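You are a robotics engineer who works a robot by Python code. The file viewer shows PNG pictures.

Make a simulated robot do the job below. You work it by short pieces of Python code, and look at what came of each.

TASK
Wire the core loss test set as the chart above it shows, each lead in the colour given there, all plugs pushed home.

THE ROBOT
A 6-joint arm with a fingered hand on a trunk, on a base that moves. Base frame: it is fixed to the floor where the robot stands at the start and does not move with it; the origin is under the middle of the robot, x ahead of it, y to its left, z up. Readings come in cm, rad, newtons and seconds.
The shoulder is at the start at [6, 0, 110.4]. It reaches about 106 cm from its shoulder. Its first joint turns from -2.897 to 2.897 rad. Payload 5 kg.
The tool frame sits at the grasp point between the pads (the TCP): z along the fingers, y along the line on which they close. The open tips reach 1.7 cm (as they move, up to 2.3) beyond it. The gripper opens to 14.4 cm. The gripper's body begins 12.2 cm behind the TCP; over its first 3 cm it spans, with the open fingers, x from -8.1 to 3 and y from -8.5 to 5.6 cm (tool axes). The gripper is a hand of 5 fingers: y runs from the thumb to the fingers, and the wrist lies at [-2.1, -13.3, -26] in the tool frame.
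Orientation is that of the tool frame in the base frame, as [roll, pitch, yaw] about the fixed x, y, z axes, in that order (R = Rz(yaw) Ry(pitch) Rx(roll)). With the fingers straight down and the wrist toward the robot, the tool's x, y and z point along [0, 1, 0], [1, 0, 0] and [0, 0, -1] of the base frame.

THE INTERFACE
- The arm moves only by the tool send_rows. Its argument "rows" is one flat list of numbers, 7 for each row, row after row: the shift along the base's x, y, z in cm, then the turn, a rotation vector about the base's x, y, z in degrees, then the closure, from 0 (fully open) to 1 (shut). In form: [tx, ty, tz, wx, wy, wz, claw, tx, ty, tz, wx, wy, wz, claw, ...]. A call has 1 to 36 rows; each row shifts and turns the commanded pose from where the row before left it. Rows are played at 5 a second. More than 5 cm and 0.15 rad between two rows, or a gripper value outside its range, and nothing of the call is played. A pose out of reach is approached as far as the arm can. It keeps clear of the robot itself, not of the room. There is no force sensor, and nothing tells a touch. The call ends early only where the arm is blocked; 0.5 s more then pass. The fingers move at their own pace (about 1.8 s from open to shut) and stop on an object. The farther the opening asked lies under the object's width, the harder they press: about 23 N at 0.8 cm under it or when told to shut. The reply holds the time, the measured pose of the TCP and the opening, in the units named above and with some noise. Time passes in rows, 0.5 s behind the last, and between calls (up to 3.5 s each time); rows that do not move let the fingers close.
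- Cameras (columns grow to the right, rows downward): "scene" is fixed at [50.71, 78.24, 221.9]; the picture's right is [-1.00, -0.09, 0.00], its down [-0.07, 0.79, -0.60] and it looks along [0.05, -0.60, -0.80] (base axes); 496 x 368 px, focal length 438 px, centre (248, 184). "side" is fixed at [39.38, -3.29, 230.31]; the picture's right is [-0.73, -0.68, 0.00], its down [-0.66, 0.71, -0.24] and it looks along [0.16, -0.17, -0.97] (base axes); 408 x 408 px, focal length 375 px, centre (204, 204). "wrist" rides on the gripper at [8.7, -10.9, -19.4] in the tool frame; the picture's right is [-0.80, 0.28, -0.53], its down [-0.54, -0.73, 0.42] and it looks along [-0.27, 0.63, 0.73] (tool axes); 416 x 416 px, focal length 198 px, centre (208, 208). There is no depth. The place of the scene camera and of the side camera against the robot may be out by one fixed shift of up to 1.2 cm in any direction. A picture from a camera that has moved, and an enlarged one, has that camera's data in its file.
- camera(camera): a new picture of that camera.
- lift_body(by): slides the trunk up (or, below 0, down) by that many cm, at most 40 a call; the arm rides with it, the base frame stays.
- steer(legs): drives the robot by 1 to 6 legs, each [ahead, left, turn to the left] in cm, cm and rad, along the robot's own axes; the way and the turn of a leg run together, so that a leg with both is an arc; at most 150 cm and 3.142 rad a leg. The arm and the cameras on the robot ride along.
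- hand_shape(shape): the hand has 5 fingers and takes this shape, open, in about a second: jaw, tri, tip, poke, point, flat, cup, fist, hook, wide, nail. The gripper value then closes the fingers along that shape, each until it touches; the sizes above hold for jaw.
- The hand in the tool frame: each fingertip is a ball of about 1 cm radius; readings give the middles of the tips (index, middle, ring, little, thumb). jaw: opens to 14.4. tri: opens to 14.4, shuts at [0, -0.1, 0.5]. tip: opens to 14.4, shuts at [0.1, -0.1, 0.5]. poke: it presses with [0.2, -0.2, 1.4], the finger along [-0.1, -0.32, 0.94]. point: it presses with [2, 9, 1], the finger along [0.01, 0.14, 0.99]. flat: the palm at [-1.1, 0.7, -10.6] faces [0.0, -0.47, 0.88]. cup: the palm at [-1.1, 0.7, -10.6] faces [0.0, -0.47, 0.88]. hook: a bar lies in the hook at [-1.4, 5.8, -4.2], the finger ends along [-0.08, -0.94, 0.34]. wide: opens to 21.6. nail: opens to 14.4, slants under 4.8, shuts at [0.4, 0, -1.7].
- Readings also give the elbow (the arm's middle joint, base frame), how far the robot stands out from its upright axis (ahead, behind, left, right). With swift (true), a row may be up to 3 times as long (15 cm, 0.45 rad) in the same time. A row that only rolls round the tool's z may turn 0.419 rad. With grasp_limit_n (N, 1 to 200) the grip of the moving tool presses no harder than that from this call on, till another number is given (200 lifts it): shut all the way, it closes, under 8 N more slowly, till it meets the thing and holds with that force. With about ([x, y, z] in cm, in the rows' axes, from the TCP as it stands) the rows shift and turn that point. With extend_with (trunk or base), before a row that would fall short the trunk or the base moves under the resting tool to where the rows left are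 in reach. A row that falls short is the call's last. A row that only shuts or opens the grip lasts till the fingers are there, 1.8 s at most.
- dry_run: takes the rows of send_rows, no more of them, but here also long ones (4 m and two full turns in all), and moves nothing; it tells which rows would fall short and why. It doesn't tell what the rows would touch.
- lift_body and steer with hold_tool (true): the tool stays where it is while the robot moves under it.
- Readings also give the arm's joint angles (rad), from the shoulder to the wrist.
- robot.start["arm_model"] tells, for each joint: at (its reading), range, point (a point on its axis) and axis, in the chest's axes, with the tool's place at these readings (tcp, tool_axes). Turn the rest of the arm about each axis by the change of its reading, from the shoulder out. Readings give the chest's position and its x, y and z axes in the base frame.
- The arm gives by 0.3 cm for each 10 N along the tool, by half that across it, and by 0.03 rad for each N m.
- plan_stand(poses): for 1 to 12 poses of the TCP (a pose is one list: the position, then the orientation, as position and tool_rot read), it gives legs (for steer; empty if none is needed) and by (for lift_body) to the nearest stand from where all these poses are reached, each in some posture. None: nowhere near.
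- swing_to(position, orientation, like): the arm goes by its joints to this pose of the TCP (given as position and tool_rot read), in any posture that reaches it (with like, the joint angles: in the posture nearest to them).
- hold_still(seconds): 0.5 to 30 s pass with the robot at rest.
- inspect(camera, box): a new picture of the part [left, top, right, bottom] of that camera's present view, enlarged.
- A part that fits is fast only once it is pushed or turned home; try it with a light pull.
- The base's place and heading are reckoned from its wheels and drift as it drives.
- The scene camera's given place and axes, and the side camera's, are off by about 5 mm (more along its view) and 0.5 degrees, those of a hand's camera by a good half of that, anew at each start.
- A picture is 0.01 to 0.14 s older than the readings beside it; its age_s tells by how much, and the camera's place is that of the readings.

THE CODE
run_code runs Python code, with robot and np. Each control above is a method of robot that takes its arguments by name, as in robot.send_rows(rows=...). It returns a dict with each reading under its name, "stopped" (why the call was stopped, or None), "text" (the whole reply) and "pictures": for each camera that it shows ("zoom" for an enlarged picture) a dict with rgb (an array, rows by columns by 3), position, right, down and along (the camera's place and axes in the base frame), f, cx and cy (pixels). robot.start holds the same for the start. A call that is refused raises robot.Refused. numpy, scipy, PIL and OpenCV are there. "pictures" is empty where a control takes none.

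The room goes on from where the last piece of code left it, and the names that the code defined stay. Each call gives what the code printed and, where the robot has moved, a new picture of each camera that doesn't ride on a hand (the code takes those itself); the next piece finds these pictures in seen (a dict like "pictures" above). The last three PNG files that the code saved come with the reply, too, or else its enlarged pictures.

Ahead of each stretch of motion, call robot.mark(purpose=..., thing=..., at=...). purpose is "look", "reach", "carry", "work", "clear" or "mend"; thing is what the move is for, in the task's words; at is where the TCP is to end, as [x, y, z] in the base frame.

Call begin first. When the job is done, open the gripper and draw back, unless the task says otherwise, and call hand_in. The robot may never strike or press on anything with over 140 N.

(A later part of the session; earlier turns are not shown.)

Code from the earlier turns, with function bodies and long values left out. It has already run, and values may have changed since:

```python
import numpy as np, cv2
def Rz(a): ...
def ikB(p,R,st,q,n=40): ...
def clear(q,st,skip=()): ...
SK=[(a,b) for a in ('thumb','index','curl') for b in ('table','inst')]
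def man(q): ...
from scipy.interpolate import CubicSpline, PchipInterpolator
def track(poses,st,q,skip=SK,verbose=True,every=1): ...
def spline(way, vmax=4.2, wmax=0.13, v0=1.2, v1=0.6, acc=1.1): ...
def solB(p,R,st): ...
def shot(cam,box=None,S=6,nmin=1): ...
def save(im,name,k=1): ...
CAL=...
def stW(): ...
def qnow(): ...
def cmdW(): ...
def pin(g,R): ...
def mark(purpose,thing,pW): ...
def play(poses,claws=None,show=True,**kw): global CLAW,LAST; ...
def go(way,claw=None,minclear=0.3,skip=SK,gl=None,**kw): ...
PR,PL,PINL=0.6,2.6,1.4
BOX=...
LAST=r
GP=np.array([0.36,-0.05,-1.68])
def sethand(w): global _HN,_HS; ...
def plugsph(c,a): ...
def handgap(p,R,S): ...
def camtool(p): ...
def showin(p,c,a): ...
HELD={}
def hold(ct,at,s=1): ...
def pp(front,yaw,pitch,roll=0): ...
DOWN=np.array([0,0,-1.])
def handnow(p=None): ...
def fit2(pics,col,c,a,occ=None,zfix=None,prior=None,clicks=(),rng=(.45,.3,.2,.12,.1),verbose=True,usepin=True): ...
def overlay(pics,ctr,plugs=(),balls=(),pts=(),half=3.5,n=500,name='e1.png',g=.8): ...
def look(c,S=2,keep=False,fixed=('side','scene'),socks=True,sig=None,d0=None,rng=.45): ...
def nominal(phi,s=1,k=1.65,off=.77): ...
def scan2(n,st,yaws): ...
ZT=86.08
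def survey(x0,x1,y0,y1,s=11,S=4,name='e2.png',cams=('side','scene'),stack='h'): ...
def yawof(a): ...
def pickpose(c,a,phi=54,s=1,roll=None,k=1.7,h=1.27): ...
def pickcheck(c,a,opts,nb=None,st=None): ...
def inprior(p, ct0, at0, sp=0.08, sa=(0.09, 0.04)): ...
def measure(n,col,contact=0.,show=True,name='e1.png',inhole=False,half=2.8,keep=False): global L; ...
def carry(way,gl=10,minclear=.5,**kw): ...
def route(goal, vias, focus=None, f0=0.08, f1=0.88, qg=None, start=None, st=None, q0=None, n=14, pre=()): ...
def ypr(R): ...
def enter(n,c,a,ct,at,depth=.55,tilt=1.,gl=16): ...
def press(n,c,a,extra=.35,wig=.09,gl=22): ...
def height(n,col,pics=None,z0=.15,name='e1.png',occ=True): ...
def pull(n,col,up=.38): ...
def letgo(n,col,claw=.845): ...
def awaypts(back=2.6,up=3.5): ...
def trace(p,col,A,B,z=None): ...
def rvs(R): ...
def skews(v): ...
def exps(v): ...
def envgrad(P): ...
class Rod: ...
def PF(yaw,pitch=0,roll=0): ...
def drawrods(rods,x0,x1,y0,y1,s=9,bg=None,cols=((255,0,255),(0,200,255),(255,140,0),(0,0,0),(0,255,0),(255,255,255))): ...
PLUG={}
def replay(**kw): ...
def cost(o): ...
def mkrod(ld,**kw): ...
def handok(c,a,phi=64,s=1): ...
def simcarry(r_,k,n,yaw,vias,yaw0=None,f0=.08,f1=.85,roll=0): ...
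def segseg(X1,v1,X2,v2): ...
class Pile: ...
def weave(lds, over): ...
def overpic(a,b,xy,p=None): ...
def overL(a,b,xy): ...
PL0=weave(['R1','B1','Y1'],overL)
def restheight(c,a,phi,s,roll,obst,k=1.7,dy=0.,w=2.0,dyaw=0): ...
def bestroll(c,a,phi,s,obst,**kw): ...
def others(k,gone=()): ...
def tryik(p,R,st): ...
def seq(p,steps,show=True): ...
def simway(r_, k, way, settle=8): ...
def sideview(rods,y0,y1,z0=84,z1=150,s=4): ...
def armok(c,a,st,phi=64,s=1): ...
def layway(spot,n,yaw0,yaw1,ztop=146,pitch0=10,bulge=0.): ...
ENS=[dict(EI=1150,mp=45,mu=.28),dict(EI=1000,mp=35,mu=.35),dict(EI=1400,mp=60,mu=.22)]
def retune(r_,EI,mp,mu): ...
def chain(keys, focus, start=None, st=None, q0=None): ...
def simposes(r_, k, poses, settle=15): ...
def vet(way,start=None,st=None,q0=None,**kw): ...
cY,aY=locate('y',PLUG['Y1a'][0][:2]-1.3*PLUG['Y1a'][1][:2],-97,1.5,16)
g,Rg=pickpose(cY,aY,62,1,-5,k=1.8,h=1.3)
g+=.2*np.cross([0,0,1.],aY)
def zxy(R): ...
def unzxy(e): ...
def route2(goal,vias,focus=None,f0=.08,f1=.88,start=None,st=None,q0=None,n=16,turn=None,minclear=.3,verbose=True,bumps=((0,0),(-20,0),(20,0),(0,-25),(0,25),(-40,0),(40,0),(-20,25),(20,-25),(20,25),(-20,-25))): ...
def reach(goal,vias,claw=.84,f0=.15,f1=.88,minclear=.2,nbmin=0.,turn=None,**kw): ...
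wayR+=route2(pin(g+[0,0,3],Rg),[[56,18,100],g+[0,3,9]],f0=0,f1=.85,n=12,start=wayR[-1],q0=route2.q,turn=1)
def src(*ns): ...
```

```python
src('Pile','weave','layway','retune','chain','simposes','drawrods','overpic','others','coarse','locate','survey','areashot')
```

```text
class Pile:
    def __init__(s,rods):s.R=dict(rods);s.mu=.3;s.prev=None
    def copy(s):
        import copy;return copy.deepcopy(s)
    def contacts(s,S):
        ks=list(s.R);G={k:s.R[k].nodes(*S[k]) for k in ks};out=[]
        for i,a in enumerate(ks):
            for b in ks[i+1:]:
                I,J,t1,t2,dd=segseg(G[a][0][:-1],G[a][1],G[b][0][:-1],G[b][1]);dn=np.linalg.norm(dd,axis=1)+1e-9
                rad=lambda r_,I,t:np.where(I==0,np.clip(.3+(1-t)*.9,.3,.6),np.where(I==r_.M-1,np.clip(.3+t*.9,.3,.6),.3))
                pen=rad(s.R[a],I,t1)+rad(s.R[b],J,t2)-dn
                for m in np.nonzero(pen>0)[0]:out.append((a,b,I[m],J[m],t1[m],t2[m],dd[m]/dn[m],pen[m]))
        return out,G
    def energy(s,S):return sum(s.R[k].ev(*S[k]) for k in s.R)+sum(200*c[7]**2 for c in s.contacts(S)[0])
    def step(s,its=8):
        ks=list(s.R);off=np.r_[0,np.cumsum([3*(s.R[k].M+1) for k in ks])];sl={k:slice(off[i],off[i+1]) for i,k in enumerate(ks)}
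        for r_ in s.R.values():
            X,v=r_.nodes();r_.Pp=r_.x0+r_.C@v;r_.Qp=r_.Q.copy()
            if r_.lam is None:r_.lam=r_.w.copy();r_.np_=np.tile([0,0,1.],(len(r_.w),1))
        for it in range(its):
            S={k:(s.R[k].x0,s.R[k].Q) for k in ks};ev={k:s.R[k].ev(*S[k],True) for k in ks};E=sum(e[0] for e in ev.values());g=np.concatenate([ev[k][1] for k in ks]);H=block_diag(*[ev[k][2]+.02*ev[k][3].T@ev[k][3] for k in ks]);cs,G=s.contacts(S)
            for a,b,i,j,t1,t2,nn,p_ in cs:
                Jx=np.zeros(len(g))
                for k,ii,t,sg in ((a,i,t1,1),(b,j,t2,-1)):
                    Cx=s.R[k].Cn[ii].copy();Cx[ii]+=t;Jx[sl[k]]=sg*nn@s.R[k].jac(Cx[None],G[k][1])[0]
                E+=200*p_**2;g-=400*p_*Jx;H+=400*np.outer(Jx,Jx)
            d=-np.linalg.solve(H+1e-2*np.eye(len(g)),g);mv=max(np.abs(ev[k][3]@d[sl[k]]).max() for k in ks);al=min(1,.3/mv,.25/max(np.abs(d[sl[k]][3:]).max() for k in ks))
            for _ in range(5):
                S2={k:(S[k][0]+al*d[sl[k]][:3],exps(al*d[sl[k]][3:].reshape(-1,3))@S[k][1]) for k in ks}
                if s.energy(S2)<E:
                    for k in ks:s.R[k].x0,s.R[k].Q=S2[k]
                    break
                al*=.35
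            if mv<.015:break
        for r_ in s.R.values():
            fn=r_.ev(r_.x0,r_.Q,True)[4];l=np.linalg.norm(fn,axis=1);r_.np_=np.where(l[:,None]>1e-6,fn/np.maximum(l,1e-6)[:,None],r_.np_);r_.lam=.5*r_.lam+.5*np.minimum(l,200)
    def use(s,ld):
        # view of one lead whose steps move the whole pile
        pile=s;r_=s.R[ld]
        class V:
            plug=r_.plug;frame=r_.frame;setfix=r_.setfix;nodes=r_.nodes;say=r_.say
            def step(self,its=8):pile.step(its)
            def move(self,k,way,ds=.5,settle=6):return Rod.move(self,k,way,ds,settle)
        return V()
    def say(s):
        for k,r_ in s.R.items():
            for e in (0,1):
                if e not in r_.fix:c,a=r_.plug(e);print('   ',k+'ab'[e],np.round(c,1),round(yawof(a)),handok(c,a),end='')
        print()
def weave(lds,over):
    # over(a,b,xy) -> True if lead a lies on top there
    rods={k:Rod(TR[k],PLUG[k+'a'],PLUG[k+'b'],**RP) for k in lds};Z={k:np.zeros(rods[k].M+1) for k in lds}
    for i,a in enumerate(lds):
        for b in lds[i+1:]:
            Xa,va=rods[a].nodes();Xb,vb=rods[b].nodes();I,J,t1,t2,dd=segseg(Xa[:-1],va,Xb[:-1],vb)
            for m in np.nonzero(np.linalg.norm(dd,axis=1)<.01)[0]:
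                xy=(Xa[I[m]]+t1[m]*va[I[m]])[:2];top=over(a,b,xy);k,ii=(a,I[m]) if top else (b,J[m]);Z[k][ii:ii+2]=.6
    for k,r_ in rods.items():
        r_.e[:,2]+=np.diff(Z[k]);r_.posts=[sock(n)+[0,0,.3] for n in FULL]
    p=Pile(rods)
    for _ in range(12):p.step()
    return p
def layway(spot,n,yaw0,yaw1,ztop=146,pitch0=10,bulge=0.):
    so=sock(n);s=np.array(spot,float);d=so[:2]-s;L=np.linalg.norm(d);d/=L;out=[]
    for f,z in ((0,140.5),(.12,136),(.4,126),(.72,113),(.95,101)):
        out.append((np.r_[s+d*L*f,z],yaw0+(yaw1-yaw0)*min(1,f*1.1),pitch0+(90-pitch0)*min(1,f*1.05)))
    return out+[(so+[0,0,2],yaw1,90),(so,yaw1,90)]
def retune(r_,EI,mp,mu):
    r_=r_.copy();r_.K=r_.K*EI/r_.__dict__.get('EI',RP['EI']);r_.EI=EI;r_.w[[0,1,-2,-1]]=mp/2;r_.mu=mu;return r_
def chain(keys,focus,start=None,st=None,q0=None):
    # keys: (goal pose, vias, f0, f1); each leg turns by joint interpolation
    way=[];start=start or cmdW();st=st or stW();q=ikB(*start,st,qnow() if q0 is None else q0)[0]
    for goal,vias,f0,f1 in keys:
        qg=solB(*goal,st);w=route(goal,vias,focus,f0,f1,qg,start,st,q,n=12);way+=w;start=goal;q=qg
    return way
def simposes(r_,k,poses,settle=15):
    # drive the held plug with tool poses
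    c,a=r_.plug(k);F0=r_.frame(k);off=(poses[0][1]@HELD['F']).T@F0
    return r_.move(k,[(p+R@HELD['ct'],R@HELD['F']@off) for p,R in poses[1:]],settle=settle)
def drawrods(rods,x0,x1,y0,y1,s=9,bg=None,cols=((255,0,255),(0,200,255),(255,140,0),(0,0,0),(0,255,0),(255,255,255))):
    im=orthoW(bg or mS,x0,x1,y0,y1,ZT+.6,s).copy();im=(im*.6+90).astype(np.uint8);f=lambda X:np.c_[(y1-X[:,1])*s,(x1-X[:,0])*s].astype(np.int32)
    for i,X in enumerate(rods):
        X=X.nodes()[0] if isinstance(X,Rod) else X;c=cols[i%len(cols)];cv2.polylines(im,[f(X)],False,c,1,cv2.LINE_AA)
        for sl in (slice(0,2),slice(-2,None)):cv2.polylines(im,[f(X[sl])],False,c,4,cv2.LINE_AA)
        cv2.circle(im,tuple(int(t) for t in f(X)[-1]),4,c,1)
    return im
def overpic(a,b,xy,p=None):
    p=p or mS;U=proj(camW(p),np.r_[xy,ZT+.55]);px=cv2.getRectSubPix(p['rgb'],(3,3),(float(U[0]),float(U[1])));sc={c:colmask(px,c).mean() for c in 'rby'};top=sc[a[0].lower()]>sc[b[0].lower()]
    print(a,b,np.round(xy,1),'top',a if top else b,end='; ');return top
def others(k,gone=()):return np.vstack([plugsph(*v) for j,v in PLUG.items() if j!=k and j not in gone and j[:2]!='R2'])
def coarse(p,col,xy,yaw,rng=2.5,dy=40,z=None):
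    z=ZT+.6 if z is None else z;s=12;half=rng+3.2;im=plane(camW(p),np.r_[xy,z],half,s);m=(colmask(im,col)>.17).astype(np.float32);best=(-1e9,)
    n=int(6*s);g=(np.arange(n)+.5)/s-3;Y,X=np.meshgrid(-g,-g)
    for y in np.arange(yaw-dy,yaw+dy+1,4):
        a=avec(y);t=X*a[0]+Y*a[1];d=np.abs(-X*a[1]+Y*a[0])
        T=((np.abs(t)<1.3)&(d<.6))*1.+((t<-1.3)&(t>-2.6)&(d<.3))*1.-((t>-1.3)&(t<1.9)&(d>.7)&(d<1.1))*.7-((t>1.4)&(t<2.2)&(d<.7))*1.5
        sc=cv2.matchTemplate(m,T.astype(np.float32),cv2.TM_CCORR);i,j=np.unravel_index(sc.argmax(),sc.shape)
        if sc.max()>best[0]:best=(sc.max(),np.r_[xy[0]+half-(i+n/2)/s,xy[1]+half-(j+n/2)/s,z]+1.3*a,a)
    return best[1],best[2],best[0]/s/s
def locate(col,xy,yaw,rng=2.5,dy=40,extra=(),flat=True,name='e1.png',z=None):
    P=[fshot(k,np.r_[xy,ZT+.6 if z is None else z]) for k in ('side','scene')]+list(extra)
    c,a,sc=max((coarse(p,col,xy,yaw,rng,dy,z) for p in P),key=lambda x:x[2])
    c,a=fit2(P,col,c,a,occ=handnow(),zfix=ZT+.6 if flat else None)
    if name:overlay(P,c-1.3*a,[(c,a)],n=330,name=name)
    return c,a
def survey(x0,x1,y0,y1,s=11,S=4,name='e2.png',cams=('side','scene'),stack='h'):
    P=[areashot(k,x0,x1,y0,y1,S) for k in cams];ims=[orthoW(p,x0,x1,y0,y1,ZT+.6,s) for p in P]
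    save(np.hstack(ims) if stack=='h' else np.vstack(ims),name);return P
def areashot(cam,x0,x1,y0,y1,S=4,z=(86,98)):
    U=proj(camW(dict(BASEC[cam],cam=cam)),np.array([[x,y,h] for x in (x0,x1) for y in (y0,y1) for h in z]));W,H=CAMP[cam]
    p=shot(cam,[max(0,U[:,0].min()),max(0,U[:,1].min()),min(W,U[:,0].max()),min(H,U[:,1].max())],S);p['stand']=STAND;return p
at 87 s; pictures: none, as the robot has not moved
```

```python
src('scanins','nbsph','handgap','plugsph','usecmd','inprior','mkrows','status','save','orthoW','overlay')
print(GP,PINL,HELD,ZT,BOX,CAL['stands'],stW(),cmdW()[0],LAST['text'])
a=shot('scene',None,2);b=shot('side',None,2);save(a['rgb'],'s1.png');save(b['rgb'],'s2.png')
```

```text
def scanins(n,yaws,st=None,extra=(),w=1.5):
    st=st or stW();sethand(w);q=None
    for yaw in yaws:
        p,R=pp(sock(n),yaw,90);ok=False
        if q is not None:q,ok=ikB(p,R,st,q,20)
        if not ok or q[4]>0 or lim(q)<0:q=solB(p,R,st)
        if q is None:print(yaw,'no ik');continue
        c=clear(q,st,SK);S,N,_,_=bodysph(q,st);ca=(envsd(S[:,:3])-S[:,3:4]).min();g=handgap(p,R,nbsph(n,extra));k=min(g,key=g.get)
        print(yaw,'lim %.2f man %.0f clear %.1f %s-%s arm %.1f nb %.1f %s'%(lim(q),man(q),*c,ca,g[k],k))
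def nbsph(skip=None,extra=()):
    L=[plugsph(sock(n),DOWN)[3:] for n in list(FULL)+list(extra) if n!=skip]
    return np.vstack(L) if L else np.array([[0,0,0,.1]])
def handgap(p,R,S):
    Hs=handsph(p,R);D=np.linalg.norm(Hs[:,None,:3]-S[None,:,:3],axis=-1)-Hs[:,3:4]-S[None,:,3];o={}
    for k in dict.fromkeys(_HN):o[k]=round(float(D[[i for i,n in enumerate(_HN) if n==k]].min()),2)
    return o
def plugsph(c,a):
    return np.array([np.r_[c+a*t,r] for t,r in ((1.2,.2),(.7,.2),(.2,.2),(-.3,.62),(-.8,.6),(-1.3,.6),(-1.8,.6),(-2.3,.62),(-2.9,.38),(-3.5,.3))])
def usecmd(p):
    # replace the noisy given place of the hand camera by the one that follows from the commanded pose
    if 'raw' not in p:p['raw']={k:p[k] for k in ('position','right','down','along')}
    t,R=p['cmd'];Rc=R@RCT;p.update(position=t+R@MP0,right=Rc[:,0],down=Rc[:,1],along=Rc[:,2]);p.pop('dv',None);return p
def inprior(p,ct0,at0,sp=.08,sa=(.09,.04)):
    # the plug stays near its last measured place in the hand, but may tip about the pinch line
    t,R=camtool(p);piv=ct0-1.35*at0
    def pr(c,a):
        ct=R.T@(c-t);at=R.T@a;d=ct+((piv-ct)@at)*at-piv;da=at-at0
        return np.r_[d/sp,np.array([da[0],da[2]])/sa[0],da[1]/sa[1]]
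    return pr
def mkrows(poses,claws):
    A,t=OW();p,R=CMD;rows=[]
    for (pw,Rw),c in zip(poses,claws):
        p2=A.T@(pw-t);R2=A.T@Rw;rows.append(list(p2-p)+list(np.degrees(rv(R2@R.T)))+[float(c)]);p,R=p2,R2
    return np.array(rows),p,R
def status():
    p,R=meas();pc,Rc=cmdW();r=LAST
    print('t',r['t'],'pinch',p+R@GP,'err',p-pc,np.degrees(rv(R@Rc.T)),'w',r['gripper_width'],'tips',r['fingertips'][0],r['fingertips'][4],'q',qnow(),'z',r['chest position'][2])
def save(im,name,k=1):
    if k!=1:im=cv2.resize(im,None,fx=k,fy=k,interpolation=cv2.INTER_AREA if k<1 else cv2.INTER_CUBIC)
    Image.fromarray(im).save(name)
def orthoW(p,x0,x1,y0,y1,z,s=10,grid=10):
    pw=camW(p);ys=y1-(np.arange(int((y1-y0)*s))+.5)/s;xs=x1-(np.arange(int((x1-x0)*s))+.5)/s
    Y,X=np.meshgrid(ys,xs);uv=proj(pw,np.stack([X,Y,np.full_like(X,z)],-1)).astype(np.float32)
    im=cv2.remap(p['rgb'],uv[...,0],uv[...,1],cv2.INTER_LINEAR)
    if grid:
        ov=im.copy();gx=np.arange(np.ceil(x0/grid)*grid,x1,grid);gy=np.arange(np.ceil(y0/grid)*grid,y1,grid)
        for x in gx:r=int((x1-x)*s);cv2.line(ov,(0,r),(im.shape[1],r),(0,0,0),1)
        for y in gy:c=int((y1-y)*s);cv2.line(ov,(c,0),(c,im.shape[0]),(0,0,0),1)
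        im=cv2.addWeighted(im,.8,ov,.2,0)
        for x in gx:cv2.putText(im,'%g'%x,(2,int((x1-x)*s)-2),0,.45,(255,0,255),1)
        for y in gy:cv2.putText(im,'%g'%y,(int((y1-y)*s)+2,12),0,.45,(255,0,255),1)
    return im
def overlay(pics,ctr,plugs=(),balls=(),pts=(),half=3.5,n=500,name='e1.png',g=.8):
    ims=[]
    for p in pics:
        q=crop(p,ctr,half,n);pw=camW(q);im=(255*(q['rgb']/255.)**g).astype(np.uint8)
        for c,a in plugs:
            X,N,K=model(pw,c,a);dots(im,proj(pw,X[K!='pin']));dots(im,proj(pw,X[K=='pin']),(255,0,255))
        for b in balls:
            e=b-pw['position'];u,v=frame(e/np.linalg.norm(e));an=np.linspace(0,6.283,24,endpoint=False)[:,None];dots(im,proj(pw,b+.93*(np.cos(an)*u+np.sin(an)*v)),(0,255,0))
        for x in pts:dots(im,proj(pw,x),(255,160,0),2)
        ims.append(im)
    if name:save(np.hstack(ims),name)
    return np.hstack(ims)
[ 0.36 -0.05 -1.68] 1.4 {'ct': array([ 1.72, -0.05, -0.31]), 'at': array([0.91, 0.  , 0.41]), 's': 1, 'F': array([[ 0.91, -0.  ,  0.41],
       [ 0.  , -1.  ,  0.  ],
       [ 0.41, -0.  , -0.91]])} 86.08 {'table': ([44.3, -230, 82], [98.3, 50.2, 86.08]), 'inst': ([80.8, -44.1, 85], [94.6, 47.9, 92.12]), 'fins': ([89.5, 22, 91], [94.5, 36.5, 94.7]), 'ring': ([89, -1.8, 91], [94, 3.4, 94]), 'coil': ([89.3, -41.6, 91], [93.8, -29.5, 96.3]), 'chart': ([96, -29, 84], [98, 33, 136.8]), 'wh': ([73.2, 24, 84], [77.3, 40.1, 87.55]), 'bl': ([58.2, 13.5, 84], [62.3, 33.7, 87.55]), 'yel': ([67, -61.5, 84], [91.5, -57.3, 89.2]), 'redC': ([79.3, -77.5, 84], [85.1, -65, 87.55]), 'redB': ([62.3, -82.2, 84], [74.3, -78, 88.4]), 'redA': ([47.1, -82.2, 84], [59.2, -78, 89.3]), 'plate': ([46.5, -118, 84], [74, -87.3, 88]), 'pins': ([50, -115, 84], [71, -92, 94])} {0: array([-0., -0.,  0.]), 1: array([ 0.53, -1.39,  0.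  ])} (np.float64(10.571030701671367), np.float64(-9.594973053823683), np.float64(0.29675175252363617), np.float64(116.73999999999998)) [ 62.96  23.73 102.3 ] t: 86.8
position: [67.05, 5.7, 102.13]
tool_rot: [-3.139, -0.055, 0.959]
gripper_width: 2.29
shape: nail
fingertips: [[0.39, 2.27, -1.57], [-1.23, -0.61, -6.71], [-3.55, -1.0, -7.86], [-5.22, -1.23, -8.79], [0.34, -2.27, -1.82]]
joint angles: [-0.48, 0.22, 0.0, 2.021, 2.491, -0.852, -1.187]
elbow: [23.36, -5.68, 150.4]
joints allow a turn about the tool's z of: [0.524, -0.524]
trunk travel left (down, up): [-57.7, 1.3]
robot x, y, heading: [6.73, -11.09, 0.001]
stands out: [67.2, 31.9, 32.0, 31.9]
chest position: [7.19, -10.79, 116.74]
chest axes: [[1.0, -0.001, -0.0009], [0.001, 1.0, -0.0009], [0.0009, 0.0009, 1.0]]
at 87 s; pictures: s1.png, s2.png
```

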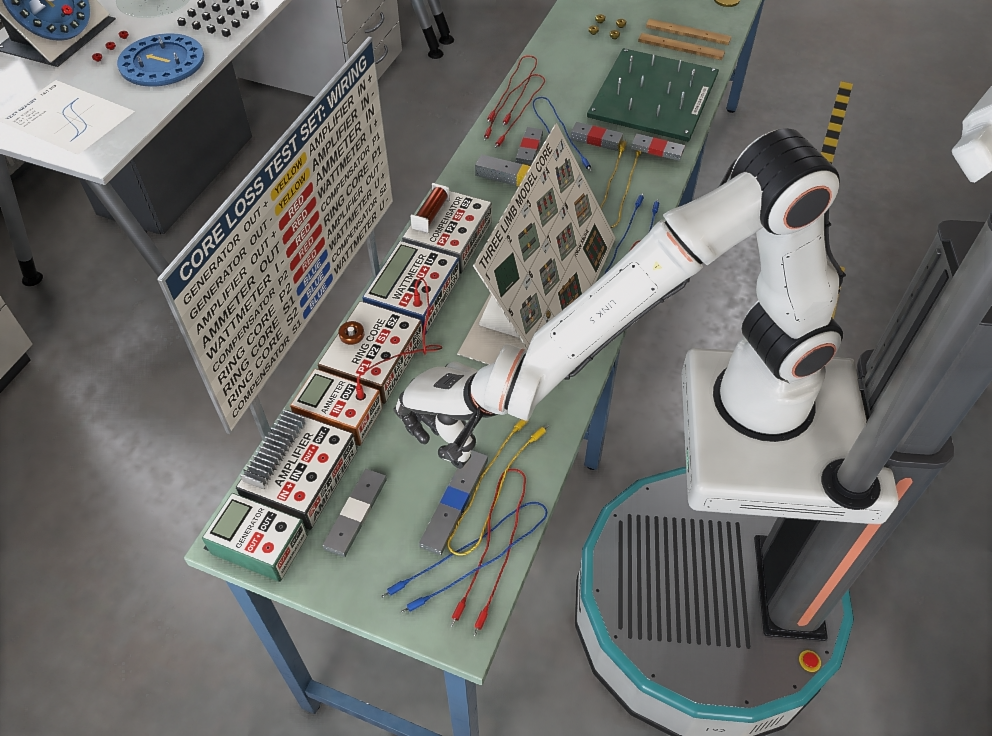

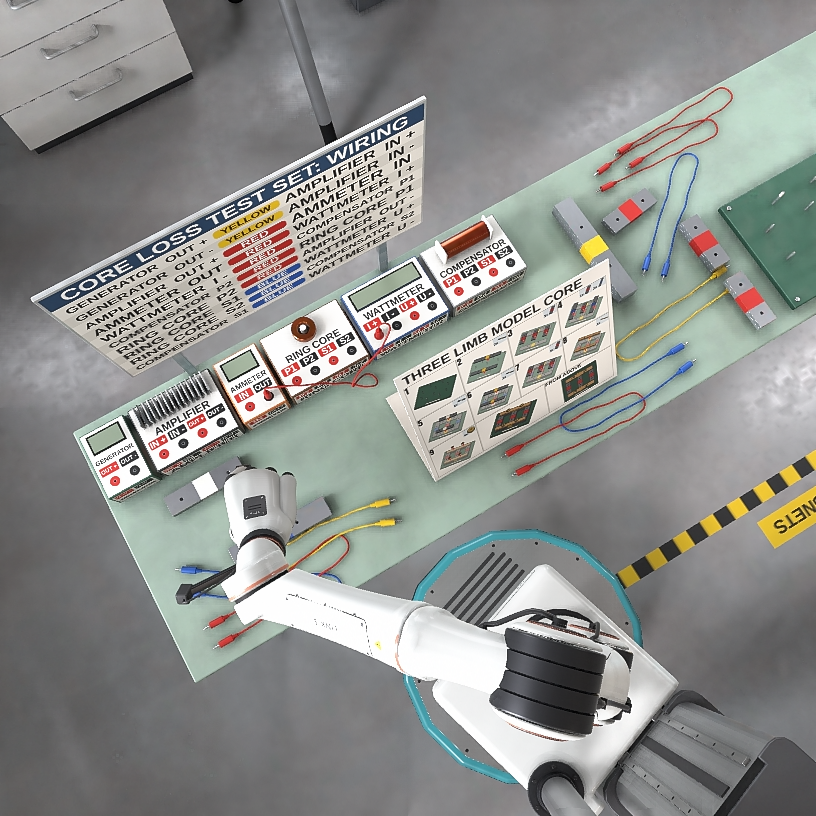

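```python
a=shot('side',[10,40,220,160],5);save(a['rgb'],'s1.png')
P=survey(44,90,-12,52,s=12,cams=('scene','side'),stack='v')
print(PLUG['Y1a'],PLUG['Y1b'],cY,aY,g,ENS)
print(PL0.R.keys())
```

```text
(array([54.7 ,  2.66, 86.7 ]), array([-0.12, -0.99, -0.01])) (array([50.97,  4.2 , 86.7 ]), array([-0.26, -0.97, -0.  ])) [55.03  3.05 86.7 ] [-0.29 -0.96 -0.  ] [55.75  4.72 87.4 ] [{'EI': 1150, 'mp': 45, 'mu': 0.28}, {'EI': 1000, 'mp': 35, 'mu': 0.35}, {'EI': 1400, 'mp': 60, 'mu': 0.22}]
dict_keys(['R1', 'B1', 'Y1'])
at 87 s; pictures: s1.png, e2.png
```

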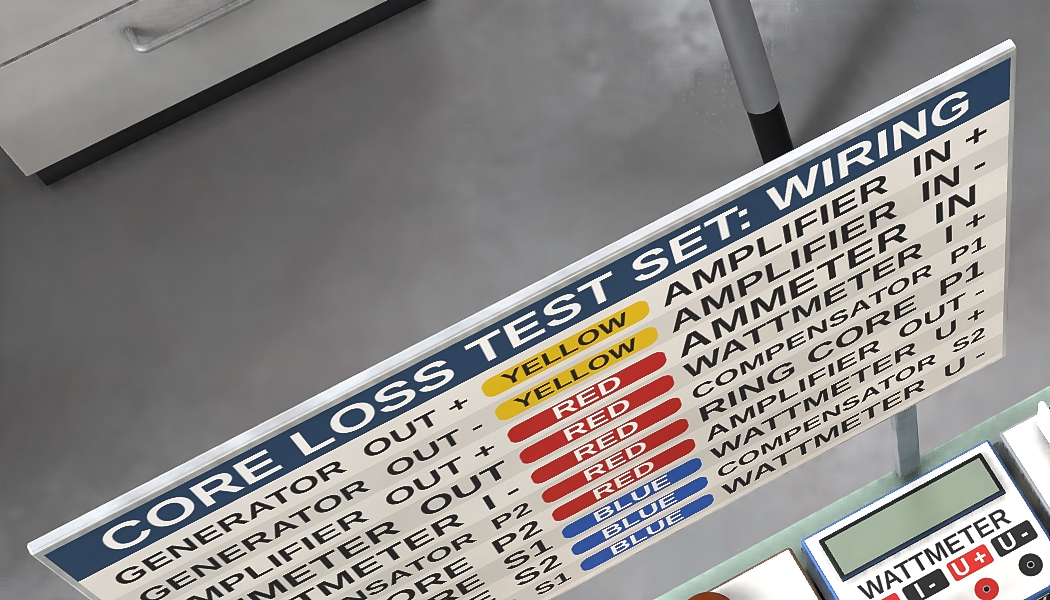

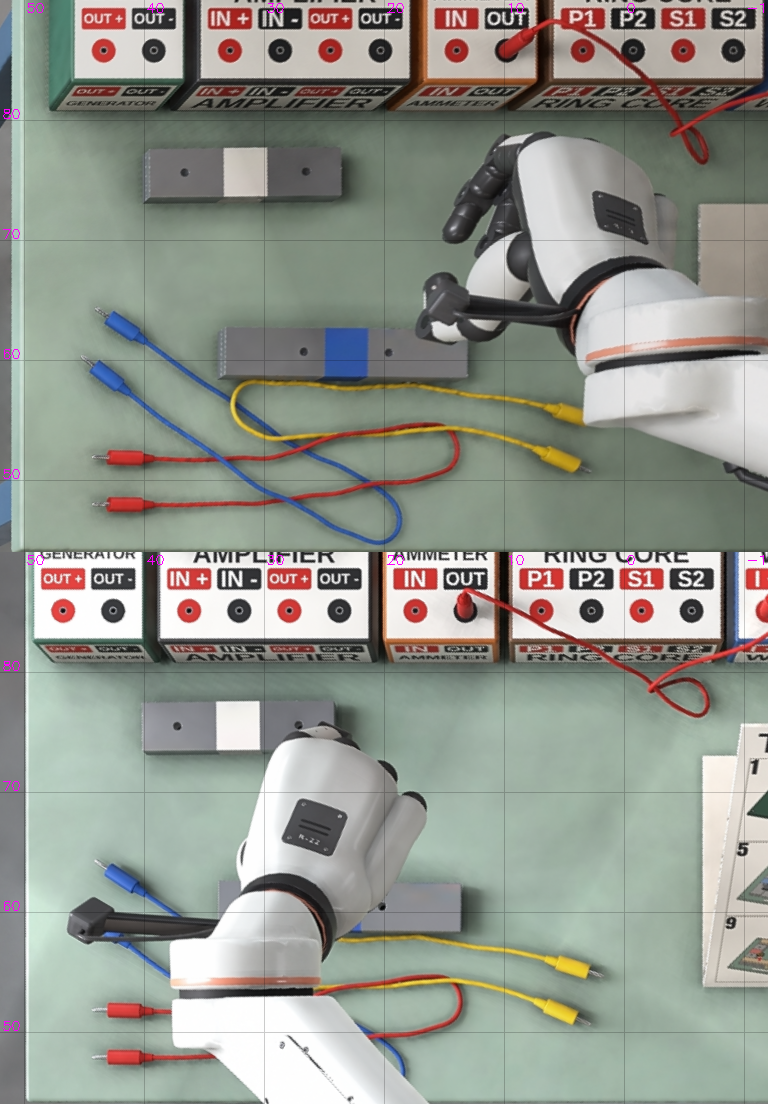

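```python
src('nominal','solB','tryik')
H0=dict(HELD)
for w in (1.0,2.2):
  for phi in (62,69):
    nominal(phi,1,1.75);sethand(w);print('w',w,'phi',phi)
    yaws=list(range(50,181,10));print('     ',' '.join('%5d'%y for y in yaws))
    for d in (-4,4,6.1,8.1,10.1,12.1,14.2):
        S=plugsph(np.array([83.33,d,92.12]),DOWN)[3:]
        print('%5.1f'%d,' '.join('%5.1f'%min(handgap(*pp([83.33,0,92.12],y,90),S).values()) for y in yaws))
HELD.update(H0)
```

```text
?? nominal
?? solB
?? tryik
w 1.0 phi 62
         50    60    70    80    90   100   110   120   130   140   150   160   170   180
 -4.0   2.3   2.6   2.9   3.1   3.4   3.3   3.0   2.8   2.5   2.0   1.5   0.9   0.3  -0.3
  4.0   0.2   0.7   0.7   0.4   0.2   0.3   0.1  -0.1  -0.4  -0.5  -0.7  -1.4  -1.1  -0.4
  6.1  -0.1   0.9   1.4   1.4   1.2   0.8   0.7   0.2  -0.2  -0.4  -1.3  -0.8  -0.0   0.8
  8.1  -0.2  -0.2   0.7   1.1   0.4  -0.5  -0.3  -0.8  -0.8  -0.7  -0.8   0.1   1.2   2.2
 10.1   0.1   0.0   0.5   0.9   0.2   0.0   0.2   0.6   1.0   1.1   1.1   1.6   2.5   3.7
 12.1   1.4   0.8   0.8   1.4   1.2   1.4   1.7   2.4   2.9   3.1   3.0   3.4   4.2   5.3
 14.2   2.9   1.9   1.6   2.3   2.6   3.2   3.6   4.3   4.9   5.1   5.1   5.4   6.1   7.1
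w 1.0 phi 69
         50    60    70    80    90   100   110   120   130   140   150   160   170   180
 -4.0   2.3   2.6   2.9   3.1   3.4   3.3   3.0   2.8   2.5   2.1   1.6   1.0   0.4  -0.3
  4.0   0.2   0.7   0.5   0.0  -0.2  -0.1  -0.3  -0.5  -0.8  -0.7  -0.8  -1.4  -1.1  -0.4
  6.1  -0.3   0.7   1.1   0.8   0.8   0.7   0.7   0.1  -0.2  -0.6  -1.6  -0.8   0.0   0.8
  8.1  -0.7  -0.8   0.1   0.7  -0.1  -1.1  -0.9  -1.5  -1.1  -0.9  -0.9   0.1   1.2   2.3
 10.1  -0.6  -1.0  -0.4  -0.1  -0.8  -0.8  -0.6   0.2   0.7   0.9   0.9   1.5   2.6   3.8
 12.1   0.8  -0.3  -0.5  -0.0  -0.1   0.5   1.1   2.0   2.5   2.8   2.9   3.3   4.2   5.3
 14.2   2.3   0.8   0.2   0.8   1.4   2.4   3.1   3.9   4.5   4.9   5.0   5.3   6.1   7.1
w 2.2 phi 62
         50    60    70    80    90   100   110   120   130   140   150   160   170   180
 -4.0   2.2   2.6   2.9   3.3   3.6   3.4   3.1   2.7   2.4   1.9   1.4   0.9   0.2  -0.4
  4.0   0.3   0.8   0.7   0.4   0.2   0.3   0.1  -0.1  -0.4  -0.5  -0.6  -1.3  -1.2  -0.5
  6.1   0.3   1.0   1.6   1.4   1.2   0.8   0.8   0.3  -0.0  -0.2  -1.1  -1.3  -0.4   0.3
  8.1  -0.2  -0.1   0.8   1.1   0.4  -0.5  -0.3  -0.8  -0.9  -1.0  -1.1  -0.1   0.9   1.9
 10.1   0.0   0.0   0.6   0.9   0.2   0.0   0.2   0.6   0.9   1.0   0.8   1.2   2.2   3.4
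 12.1   1.3   0.8   0.8   1.4   1.2   1.4   1.7   2.4   2.8   2.9   2.7   3.0   3.9   5.0
 14.2   2.8   1.9   1.6   2.3   2.6   3.2   3.6   4.3   4.8   4.9   4.8   5.0   5.8   6.8
w 2.2 phi 69
         50    60    70    80    90   100   110   120   130   140   150   160   170   180
 -4.0   2.2   2.6   2.9   3.3   3.6   3.4   3.1   2.7   2.4   2.0   1.5   0.9   0.3  -0.4
  4.0   0.3   0.8   0.5   0.0  -0.2  -0.1  -0.3  -0.5  -0.8  -0.7  -0.6  -1.3  -1.2  -0.5
  6.1   0.1   0.9   1.1   0.8   0.8   0.7   0.8   0.1  -0.2  -0.3  -1.2  -1.3  -0.4   0.3
  8.1  -0.7  -0.6   0.3   0.7  -0.1  -1.1  -0.9  -1.5  -1.1  -1.1  -1.2  -0.2   0.9   1.9
 10.1  -0.7  -1.0  -0.3  -0.1  -0.8  -0.8  -0.6   0.1   0.6   0.7   0.6   1.2   2.3   3.5
 12.1   0.7  -0.3  -0.5  -0.0  -0.1   0.5   1.1   2.0   2.4   2.6   2.6   3.0   3.9   5.0
 14.2   2.2   0.8   0.2   0.8   1.4   2.4   3.1   3.9   4.5   4.7   4.7   5.0   5.7   6.8
at 87 s; pictures: none, as the robot has not moved
```

```python
sethand(2.2)
goal=pin(g+[0,0,3],Rg)
P1=vet(wayR)
def showq(poses,st=None,q0=None,every=3):
    i=track(poses,st or stW(),qnow() if q0 is None else q0,verbose=False)
    for k in list(range(0,len(poses),every))+[len(poses)-1]:
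        q=i['qs'][k];print(k,np.round(poses[k][0]+poses[k][1]@GP,1),np.round(zxy(poses[k][1])),q,'man %.1f'%man(q),'%.1f %s-%s'%clear(q,st or stW(),SK))
showq(P1)
src('zxy')
```

```text
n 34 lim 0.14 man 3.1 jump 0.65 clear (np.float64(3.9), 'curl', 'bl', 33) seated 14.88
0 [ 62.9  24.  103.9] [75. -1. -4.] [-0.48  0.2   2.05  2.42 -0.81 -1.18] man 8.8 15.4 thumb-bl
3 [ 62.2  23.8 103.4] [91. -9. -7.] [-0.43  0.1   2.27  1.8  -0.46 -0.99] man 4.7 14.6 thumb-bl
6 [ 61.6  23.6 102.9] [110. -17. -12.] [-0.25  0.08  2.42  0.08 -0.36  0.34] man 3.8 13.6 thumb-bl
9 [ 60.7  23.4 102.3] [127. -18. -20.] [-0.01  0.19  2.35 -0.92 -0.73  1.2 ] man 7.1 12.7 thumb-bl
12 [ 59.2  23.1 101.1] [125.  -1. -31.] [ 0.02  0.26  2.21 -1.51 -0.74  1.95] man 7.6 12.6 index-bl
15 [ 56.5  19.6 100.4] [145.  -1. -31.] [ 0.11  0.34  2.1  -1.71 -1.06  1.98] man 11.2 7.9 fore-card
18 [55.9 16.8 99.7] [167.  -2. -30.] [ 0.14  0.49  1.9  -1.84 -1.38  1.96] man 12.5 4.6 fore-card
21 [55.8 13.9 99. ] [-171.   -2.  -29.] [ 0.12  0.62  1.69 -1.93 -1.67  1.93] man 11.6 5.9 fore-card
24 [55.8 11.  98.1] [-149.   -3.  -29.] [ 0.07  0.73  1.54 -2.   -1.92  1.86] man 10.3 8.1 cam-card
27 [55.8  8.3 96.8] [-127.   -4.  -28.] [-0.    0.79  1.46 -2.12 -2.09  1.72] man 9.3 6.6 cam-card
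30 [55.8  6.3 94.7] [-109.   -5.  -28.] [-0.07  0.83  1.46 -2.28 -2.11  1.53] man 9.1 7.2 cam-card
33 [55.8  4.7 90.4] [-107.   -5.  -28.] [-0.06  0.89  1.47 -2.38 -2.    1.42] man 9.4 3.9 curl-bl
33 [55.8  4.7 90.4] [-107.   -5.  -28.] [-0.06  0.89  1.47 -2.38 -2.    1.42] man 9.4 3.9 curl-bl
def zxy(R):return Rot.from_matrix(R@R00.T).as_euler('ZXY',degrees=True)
at 87 s; pictures: none, as the robot has not moved
```

```python
import time
def route3(goal,vias,focus=None,f0=.05,f1=.88,start=None,st=None,q0=None,n=16,turn=None,minclear=.5,its=60,extra=None,verbose=True,seed=0,lift=0):
    # like route2, but two free orientation bumps found by random search
    focus=GP if focus is None else focus;st=st or stW();p0,R0=start or cmdW();p1,R1=goal
    q0=ikB(p0,R0,st,qnow() if q0 is None else q0)[0]
    X=np.array([p0+R0@focus]+[np.asarray(v,float) for v in vias]+[p1+R1@focus]);s=np.r_[0,np.cumsum(np.linalg.norm(np.diff(X,axis=0),axis=1)+1e-3)];s/=s[-1];cv=PchipInterpolator(s,X)
    e0,e1=zxy(R0),zxy(R1);d=e1-e0;d[0]=(d[0]+180)%360-180
    if turn is not None and np.sign(d[0])!=turn:d[0]+=360*turn
    rg=np.random.default_rng(seed)
    def mk(x):
        out=[]
        for u in np.linspace(0,1,n+1)[1:]:
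            v=np.clip((u-f0)/(f1-f0),0,1);v=.5*v+.5*v*v*(3-2*v);b=np.sin(np.pi*v);b2=np.sin(2*np.pi*v)
            R=unzxy(e0+v*d+b*x[:3]+b2*x[3:6]);out.append((cv(u)+b*x[6:9]*lift-R@focus,R))
        return out
    def cost(x):
        out=mk(x);poses=spline([(p0,R0)]+out);i=track(poses,st,q0,verbose=False,every=2)
        if i is None:return 1e4,out,None
        c=np.maximum(np.abs(np.diff(i['qs'],axis=0)).max(1)/.2,1).sum()+40/max(i['man'],.1)+3/(max(i['clear'][0],0)+.5)+1/max(i['lim'],.02)+np.abs(x).sum()*.01
        c+=200*max(0,.1-i['lim'])+50*max(0,minclear-i['clear'][0])+20*max(0,3-i['man'])+100*(max(q[4] for q in i['qs'])>-.1)
        if extra:c+=extra(poses)
        return c,out,i
    x=np.zeros(9);best=cost(x)
    for k in range(its):
        sg=(25 if k<its*.3 or best[0]>500 else 12 if k<its*.7 else 6)
        x2=x+rg.normal(size=9)*sg*np.r_[1,1,1,.4,.4,.4,.3,.3,.3]*(rg.random(9)<.6);c=cost(x2)
        if c[0]<best[0]:best=c;x=x2
    i=best[2]
    if i is None:raise RuntimeError('no route')
    if verbose:print('turn %.0f'%d[0],np.round(x),'cost %.1f'%best[0],'n',i['n'],'lim',i['lim'],'man',i['man'],'jump',i['jump'],'clear',i['clear'],'q',i['q'])
    route2.q=i['q'];return best[1]
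t0=time.time();way=route3(goal,[[59,19,102.5],[55.9,7,97]],turn=1,its=120,minclear=2.5);print(time.time()-t0)
P1=vet(way);showq(P1)
```

```text
turn 181 [ 32.  -1.  16.  16. -20.   3.  -0.   1.   1.] cost 85.5 n 32 lim 0.06 man 2.7 jump 0.7 clear (np.float64(3.9), 'curl', 'bl', 31) q [-0.06  0.89  1.47 -2.38 -2.    1.42]
7.269834518432617
n 32 lim 0.06 man 2.7 jump 0.70 clear (np.float64(3.9), 'curl', 'bl', 31) seated 14.88
0 [ 61.8  22.8 103.7] [75. -1. -3.] [-0.48  0.17  2.09  2.43 -0.81 -1.19] man 8.9 15.2 index-bl
3 [ 60.6  21.5 103.3] [93. -7. -1.] [-0.45  0.07  2.28  2.   -0.55 -1.21] man 5.7 14.6 thumb-bl
6 [ 59.7  20.3 102.9] [114. -14.   2.] [-0.31 -0.01  2.45  0.83 -0.28 -0.58] man 2.7 14.0 thumb-bl
9 [ 59.   19.  102.5] [137. -19.   3.] [-0.07  0.01  2.51 -0.67 -0.52  0.6 ] man 5.0 13.2 thumb-bl
12 [ 58.4  17.5 102. ] [159. -21.   5.] [ 0.14  0.13  2.4  -1.19 -0.92  0.88] man 8.9 12.3 thumb-bl
15 [ 57.7  15.5 101.3] [-179.  -16.    4.] [ 0.21  0.26  2.18 -1.59 -1.18  1.09] man 12.0 8.6 fore-card
18 [ 57.   12.9 100.5] [-165.   -1.   -0.] [ 0.12  0.31  2.   -2.01 -1.25  1.35] man 12.4 9.9 fore-card
21 [56.3  9.8 99.1] [-151.   14.  -10.] [ 0.    0.38  1.87 -2.37 -1.35  1.61] man 12.2 10.5 index-bl
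24 [55.9  7.2 97.2] [-130.   10.  -20.] [-0.02  0.56  1.7  -2.39 -1.66  1.56] man 11.3 9.6 thumb-card
27 [55.8  6.  95.3] [-113.   -1.  -26.] [-0.05  0.76  1.53 -2.33 -1.99  1.5 ] man 9.8 6.6 cam-card
30 [55.8  4.9 91.3] [-107.   -5.  -28.] [-0.06  0.87  1.48 -2.36 -2.02  1.44] man 9.4 4.7 curl-bl
31 [55.8  4.7 90.4] [-107.   -5.  -28.] [-0.06  0.89  1.47 -2.38 -2.    1.42] man 9.4 3.9 curl-bl
at 87 s; pictures: none, as the robot has not moved
```

```python
src('route')
qg=solB(*goal,stW());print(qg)
way=route(goal,[[60,20,104],[55.9,7,98]],GP,.02,.9,qg);P1=vet(way);showq(P1)
```

```text
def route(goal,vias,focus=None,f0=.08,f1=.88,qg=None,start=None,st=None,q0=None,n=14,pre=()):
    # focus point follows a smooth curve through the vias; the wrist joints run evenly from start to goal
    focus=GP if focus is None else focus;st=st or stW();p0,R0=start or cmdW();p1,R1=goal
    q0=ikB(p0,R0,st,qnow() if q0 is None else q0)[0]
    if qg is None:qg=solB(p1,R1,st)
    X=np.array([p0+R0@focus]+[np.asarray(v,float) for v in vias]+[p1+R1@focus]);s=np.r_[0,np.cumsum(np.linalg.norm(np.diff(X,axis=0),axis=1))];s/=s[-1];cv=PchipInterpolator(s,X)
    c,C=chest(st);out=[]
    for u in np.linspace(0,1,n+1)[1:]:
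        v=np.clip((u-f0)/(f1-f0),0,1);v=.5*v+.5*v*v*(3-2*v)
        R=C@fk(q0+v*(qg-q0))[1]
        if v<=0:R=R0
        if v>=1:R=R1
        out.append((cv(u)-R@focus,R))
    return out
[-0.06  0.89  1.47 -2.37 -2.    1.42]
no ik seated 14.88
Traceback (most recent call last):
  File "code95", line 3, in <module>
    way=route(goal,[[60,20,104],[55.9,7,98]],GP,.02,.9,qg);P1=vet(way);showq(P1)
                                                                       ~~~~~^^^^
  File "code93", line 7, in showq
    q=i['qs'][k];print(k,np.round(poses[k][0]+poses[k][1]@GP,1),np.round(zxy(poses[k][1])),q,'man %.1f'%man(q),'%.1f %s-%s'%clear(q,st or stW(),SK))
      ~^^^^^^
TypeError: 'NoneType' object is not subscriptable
at 87 s; pictures: none, as the robot has not moved
```

```python
res=[]
for seed in (1,2,3):
    w_=route3(goal,[[63,20,104],[56.2,7,97]],turn=1,its=200,minclear=2.5,lift=1,seed=seed,f0=.0);res.append(w_)
```

```text
turn 181 [  7. -21.  14.   1. -18.   6.   2.  32.  -9.] cost 44.2 n 33 lim 0.44 man 7.9 jump 0.29 clear (np.float64(3.5), 'thumb', 'bl', 20) q [-0.06  0.89  1.47 -2.38 -2.    1.42]
turn 181 [  5. -19.  38.  -3. -13.   5.  13.  11. -11.] cost 44.5 n 33 lim 0.38 man 8.3 jump 0.27 clear (np.float64(2.5), 'thumb', 'wh', 14) q [-0.06  0.89  1.47 -2.38 -2.    1.42]
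turn 181 [ 21. -11.  60.  -0. -20.   3.  14.  10.  -9.] cost 45.3 n 35 lim 0.35 man 8.2 jump 0.24 clear (np.float64(3.7), 'index', 'wh', 18) q [-0.06  0.89  1.47 -2.38 -2.    1.42]
at 87 s; pictures: none, as the robot has not moved
```

```python
def pathlen(poses):
    G=np.array([p+R@GP for p,R in poses]);return np.linalg.norm(np.diff(G,axis=0),axis=1).sum()
res=[]
for seed in (1,2,3):
    w_=route3(goal,[[63,22,100],[56.2,7,95.5]],turn=1,its=200,minclear=2.5,lift=1,seed=seed,f0=.0,extra=lambda P:1.0*pathlen(P));res.append(w_);print(pathlen(w_))
```

```text
turn 181 [-11. -17.  -5. -14.  -8.   9.   2.   9.   2.] cost 80.7 n 32 lim 0.19 man 6.5 jump 0.39 clear (np.float64(3.9), 'curl', 'bl', 31) q [-0.06  0.89  1.47 -2.38 -2.    1.42]
30.349247155514618
turn 181 [ -2. -15.  13. -12. -10.   2.   3.   5.   1.] cost 78.0 n 31 lim 0.17 man 6.5 jump 0.37 clear (np.float64(3.9), 'curl', 'bl', 30) q [-0.06  0.89  1.47 -2.38 -2.    1.42]
27.94923323666968
turn 181 [ 16. -14.  21.  13. -16.   2.   2.   4.   2.] cost 80.2 n 32 lim 0.16 man 4.8 jump 0.39 clear (np.float64(3.9), 'curl', 'bl', 31) q [-0.06  0.89  1.47 -2.38 -2.    1.42]
26.929663057633704
at 87 s; pictures: none, as the robot has not moved
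```

```python
P1=vet(res[1]);
mark('reach','yellow lead plug',pin(g,Rg)[0])
go(res[1],claw=.845,minclear=2)
L=look(cY-1.3*aY)
c1,a1=fit2(L,'y',cY,aY,occ=handnow(L[0]),zfix=ZT+.6)
print(c1,yawof(a1),cY,yawof(aY))
overlay(L,c1-1.3*a1,[(c1,a1)],half=5,n=450)
```

```text
n 31 lim 0.17 man 6.5 jump 0.37 clear (np.float64(3.9), 'curl', 'bl', 30) seated 14.88
n 31 lim 0.17 clear (np.float64(3.9), 'curl', 'bl', 30)
t 93.5 pinch [55.84  4.74 90.27] err [ 0.09  0.01 -0.13] [-0.34 -0.08  0.11] w 2.29 tips [0.39, 2.27, -1.57] [0.34, -2.27, -1.82] q [-0.06  0.89  1.47 -2.38 -2.    1.42] z 116.69
plug c [55.04  3.09 86.68] yaw -107.2 pitch 0.3 n [42, 0, 0] inl 41 tip sd [0.02 0.01 0.03] ang sd [0.38 0.54]
[55.04  3.09 86.68] -107.1601669338454 [55.03  3.05 86.7 ] -107.08015937035562
at 94 s; pictures: scene, side, e1.png
```

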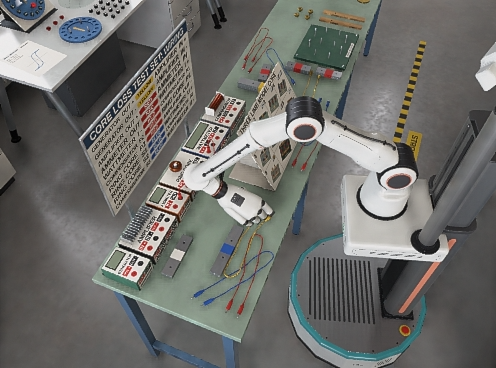

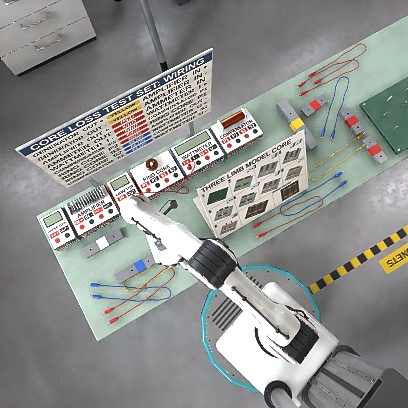

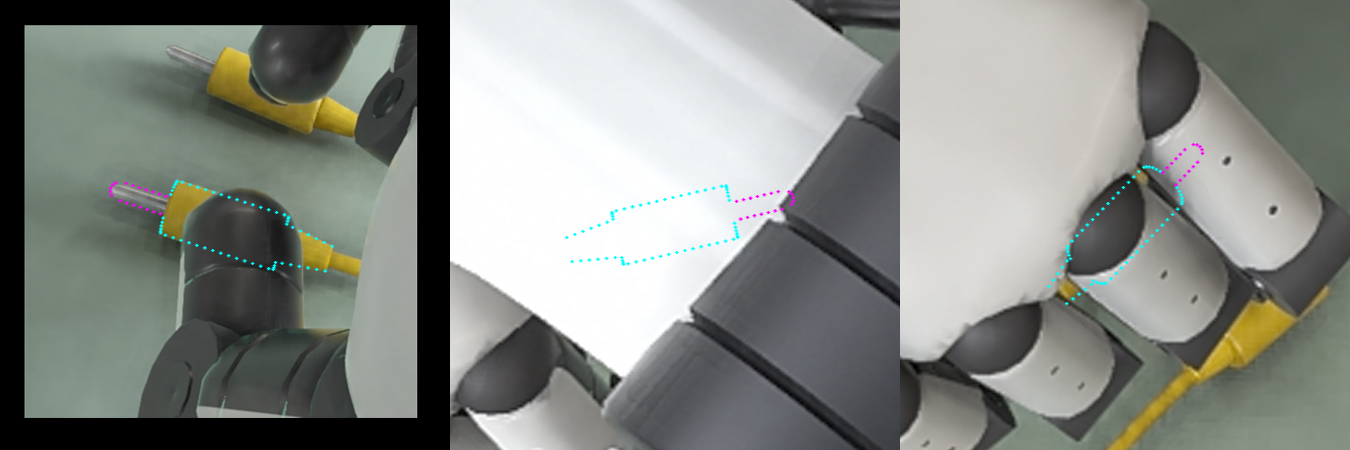

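```python
lib='''
def grab(c,a,col,what,phi=62,s=1,roll=None,dy=0.,k=1.8,h=1.2,gl=6,dyaw=0,claw=None,lift=(.1,.4,1.0,1.8)):
    g,R=pickpose(c,Rz(np.radians(dyaw))@a,phi,s,roll,k=k,h=h);g=np.r_[(c-k*a+dy*np.cross([0,0,1.],a))[:2],g[2]];P=pin(g,R)
    sethand(2.2);poses=spline([cmdW(),(P[0]+[0,0,1.0],R),P],vmax=1.4,v0=.8,v1=.35);i=track(poses,stW(),qnow(),verbose=False);print('clear',i['clear'],'lim',i['lim'])
    mark('reach',what,P[0]);play(poses,claw,show=False)
    play([P],1.0,grasp_limit_n=gl);w0=LAST['gripper_width']
    t,Rt=cmdW();hold(Rt.T@(c-t),Rt.T@a,s);return w0
def lift0(what,col,lift=(.1,.4,1.0,1.8),gl=8,show=True):
    global L
    p,R=cmdW();mark('carry',what,p+[0,0,lift[-1]]);play([(p+[0,0,z],R) for z in lift],1.0,grasp_limit_n=gl)
    return seeheld(col,show=show)
def seeheld(col,show=True,sp=.3,sa=(.2,.15),name='e1.png',sethold=True):
    global L
    pc,Rc=cmdW();cen=pc+Rc@(HELD['ct']-.6*HELD['at']);L=look(cen)
    t,R=camtool(L[0]);cp,ap=t+R@HELD['ct'],R@HELD['at']
    c,a=fit2(L,col,cp,ap,occ=handnow(L[0]),prior=inprior(L[0],HELD['ct'],HELD['at'],sp,sa));ct,at=showin(L[0],c,a)
    if show:overlay(L,c-.6*a,[(c,a)],half=3.5,n=420,name=name)
    if sethold:hold(ct,at,HELD['s'])
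    return c,a
'''
open('lib26.py','w').write(lib);exec(lib)
w0=grab(c1,a1,'y','yellow lead plug',62,1,-5,dy=.2,h=1.28)
print('width',w0)
if w0>.5: c,a=lift0('yellow lead plug','y')
```

```text
clear (np.float64(1.3), 'curl', 'bl', 2) lim 0.46
t 96.2 pinch [55.82  4.66 87.58] err [ 0.06 -0.09  0.22] [0.02 0.14 0.2 ] w 0.54 tips [0.47, 1.16, -1.53] [0.26, -1.58, -1.75] q [-0.06  0.95  1.45 -2.4  -1.96  1.39] z 116.69
width 0.54
t 97.4 pinch [55.71  4.75 89.  ] err [-0.04 -0.01 -0.16] [-0.13 -0.19  0.27] w 0.36 tips [0.47, 1.17, -1.48] [0.33, -1.58, -1.76] q [-0.06  0.91  1.47 -2.4  -1.97  1.41] z 116.68
plug c [55.64  3.02 88.88] yaw -96.6 pitch -14.4 n [54, 0, 3] inl 52 tip sd [0.06 0.02 0.09] ang sd [1.07 1.58]
in hand: front [ 1.73 -0.47 -0.68] phi 77.5 side -8.9 grip at -1.60 offset [-0.17 -0.17  0.66]
at 97 s; pictures: scene, side, e1.png
```

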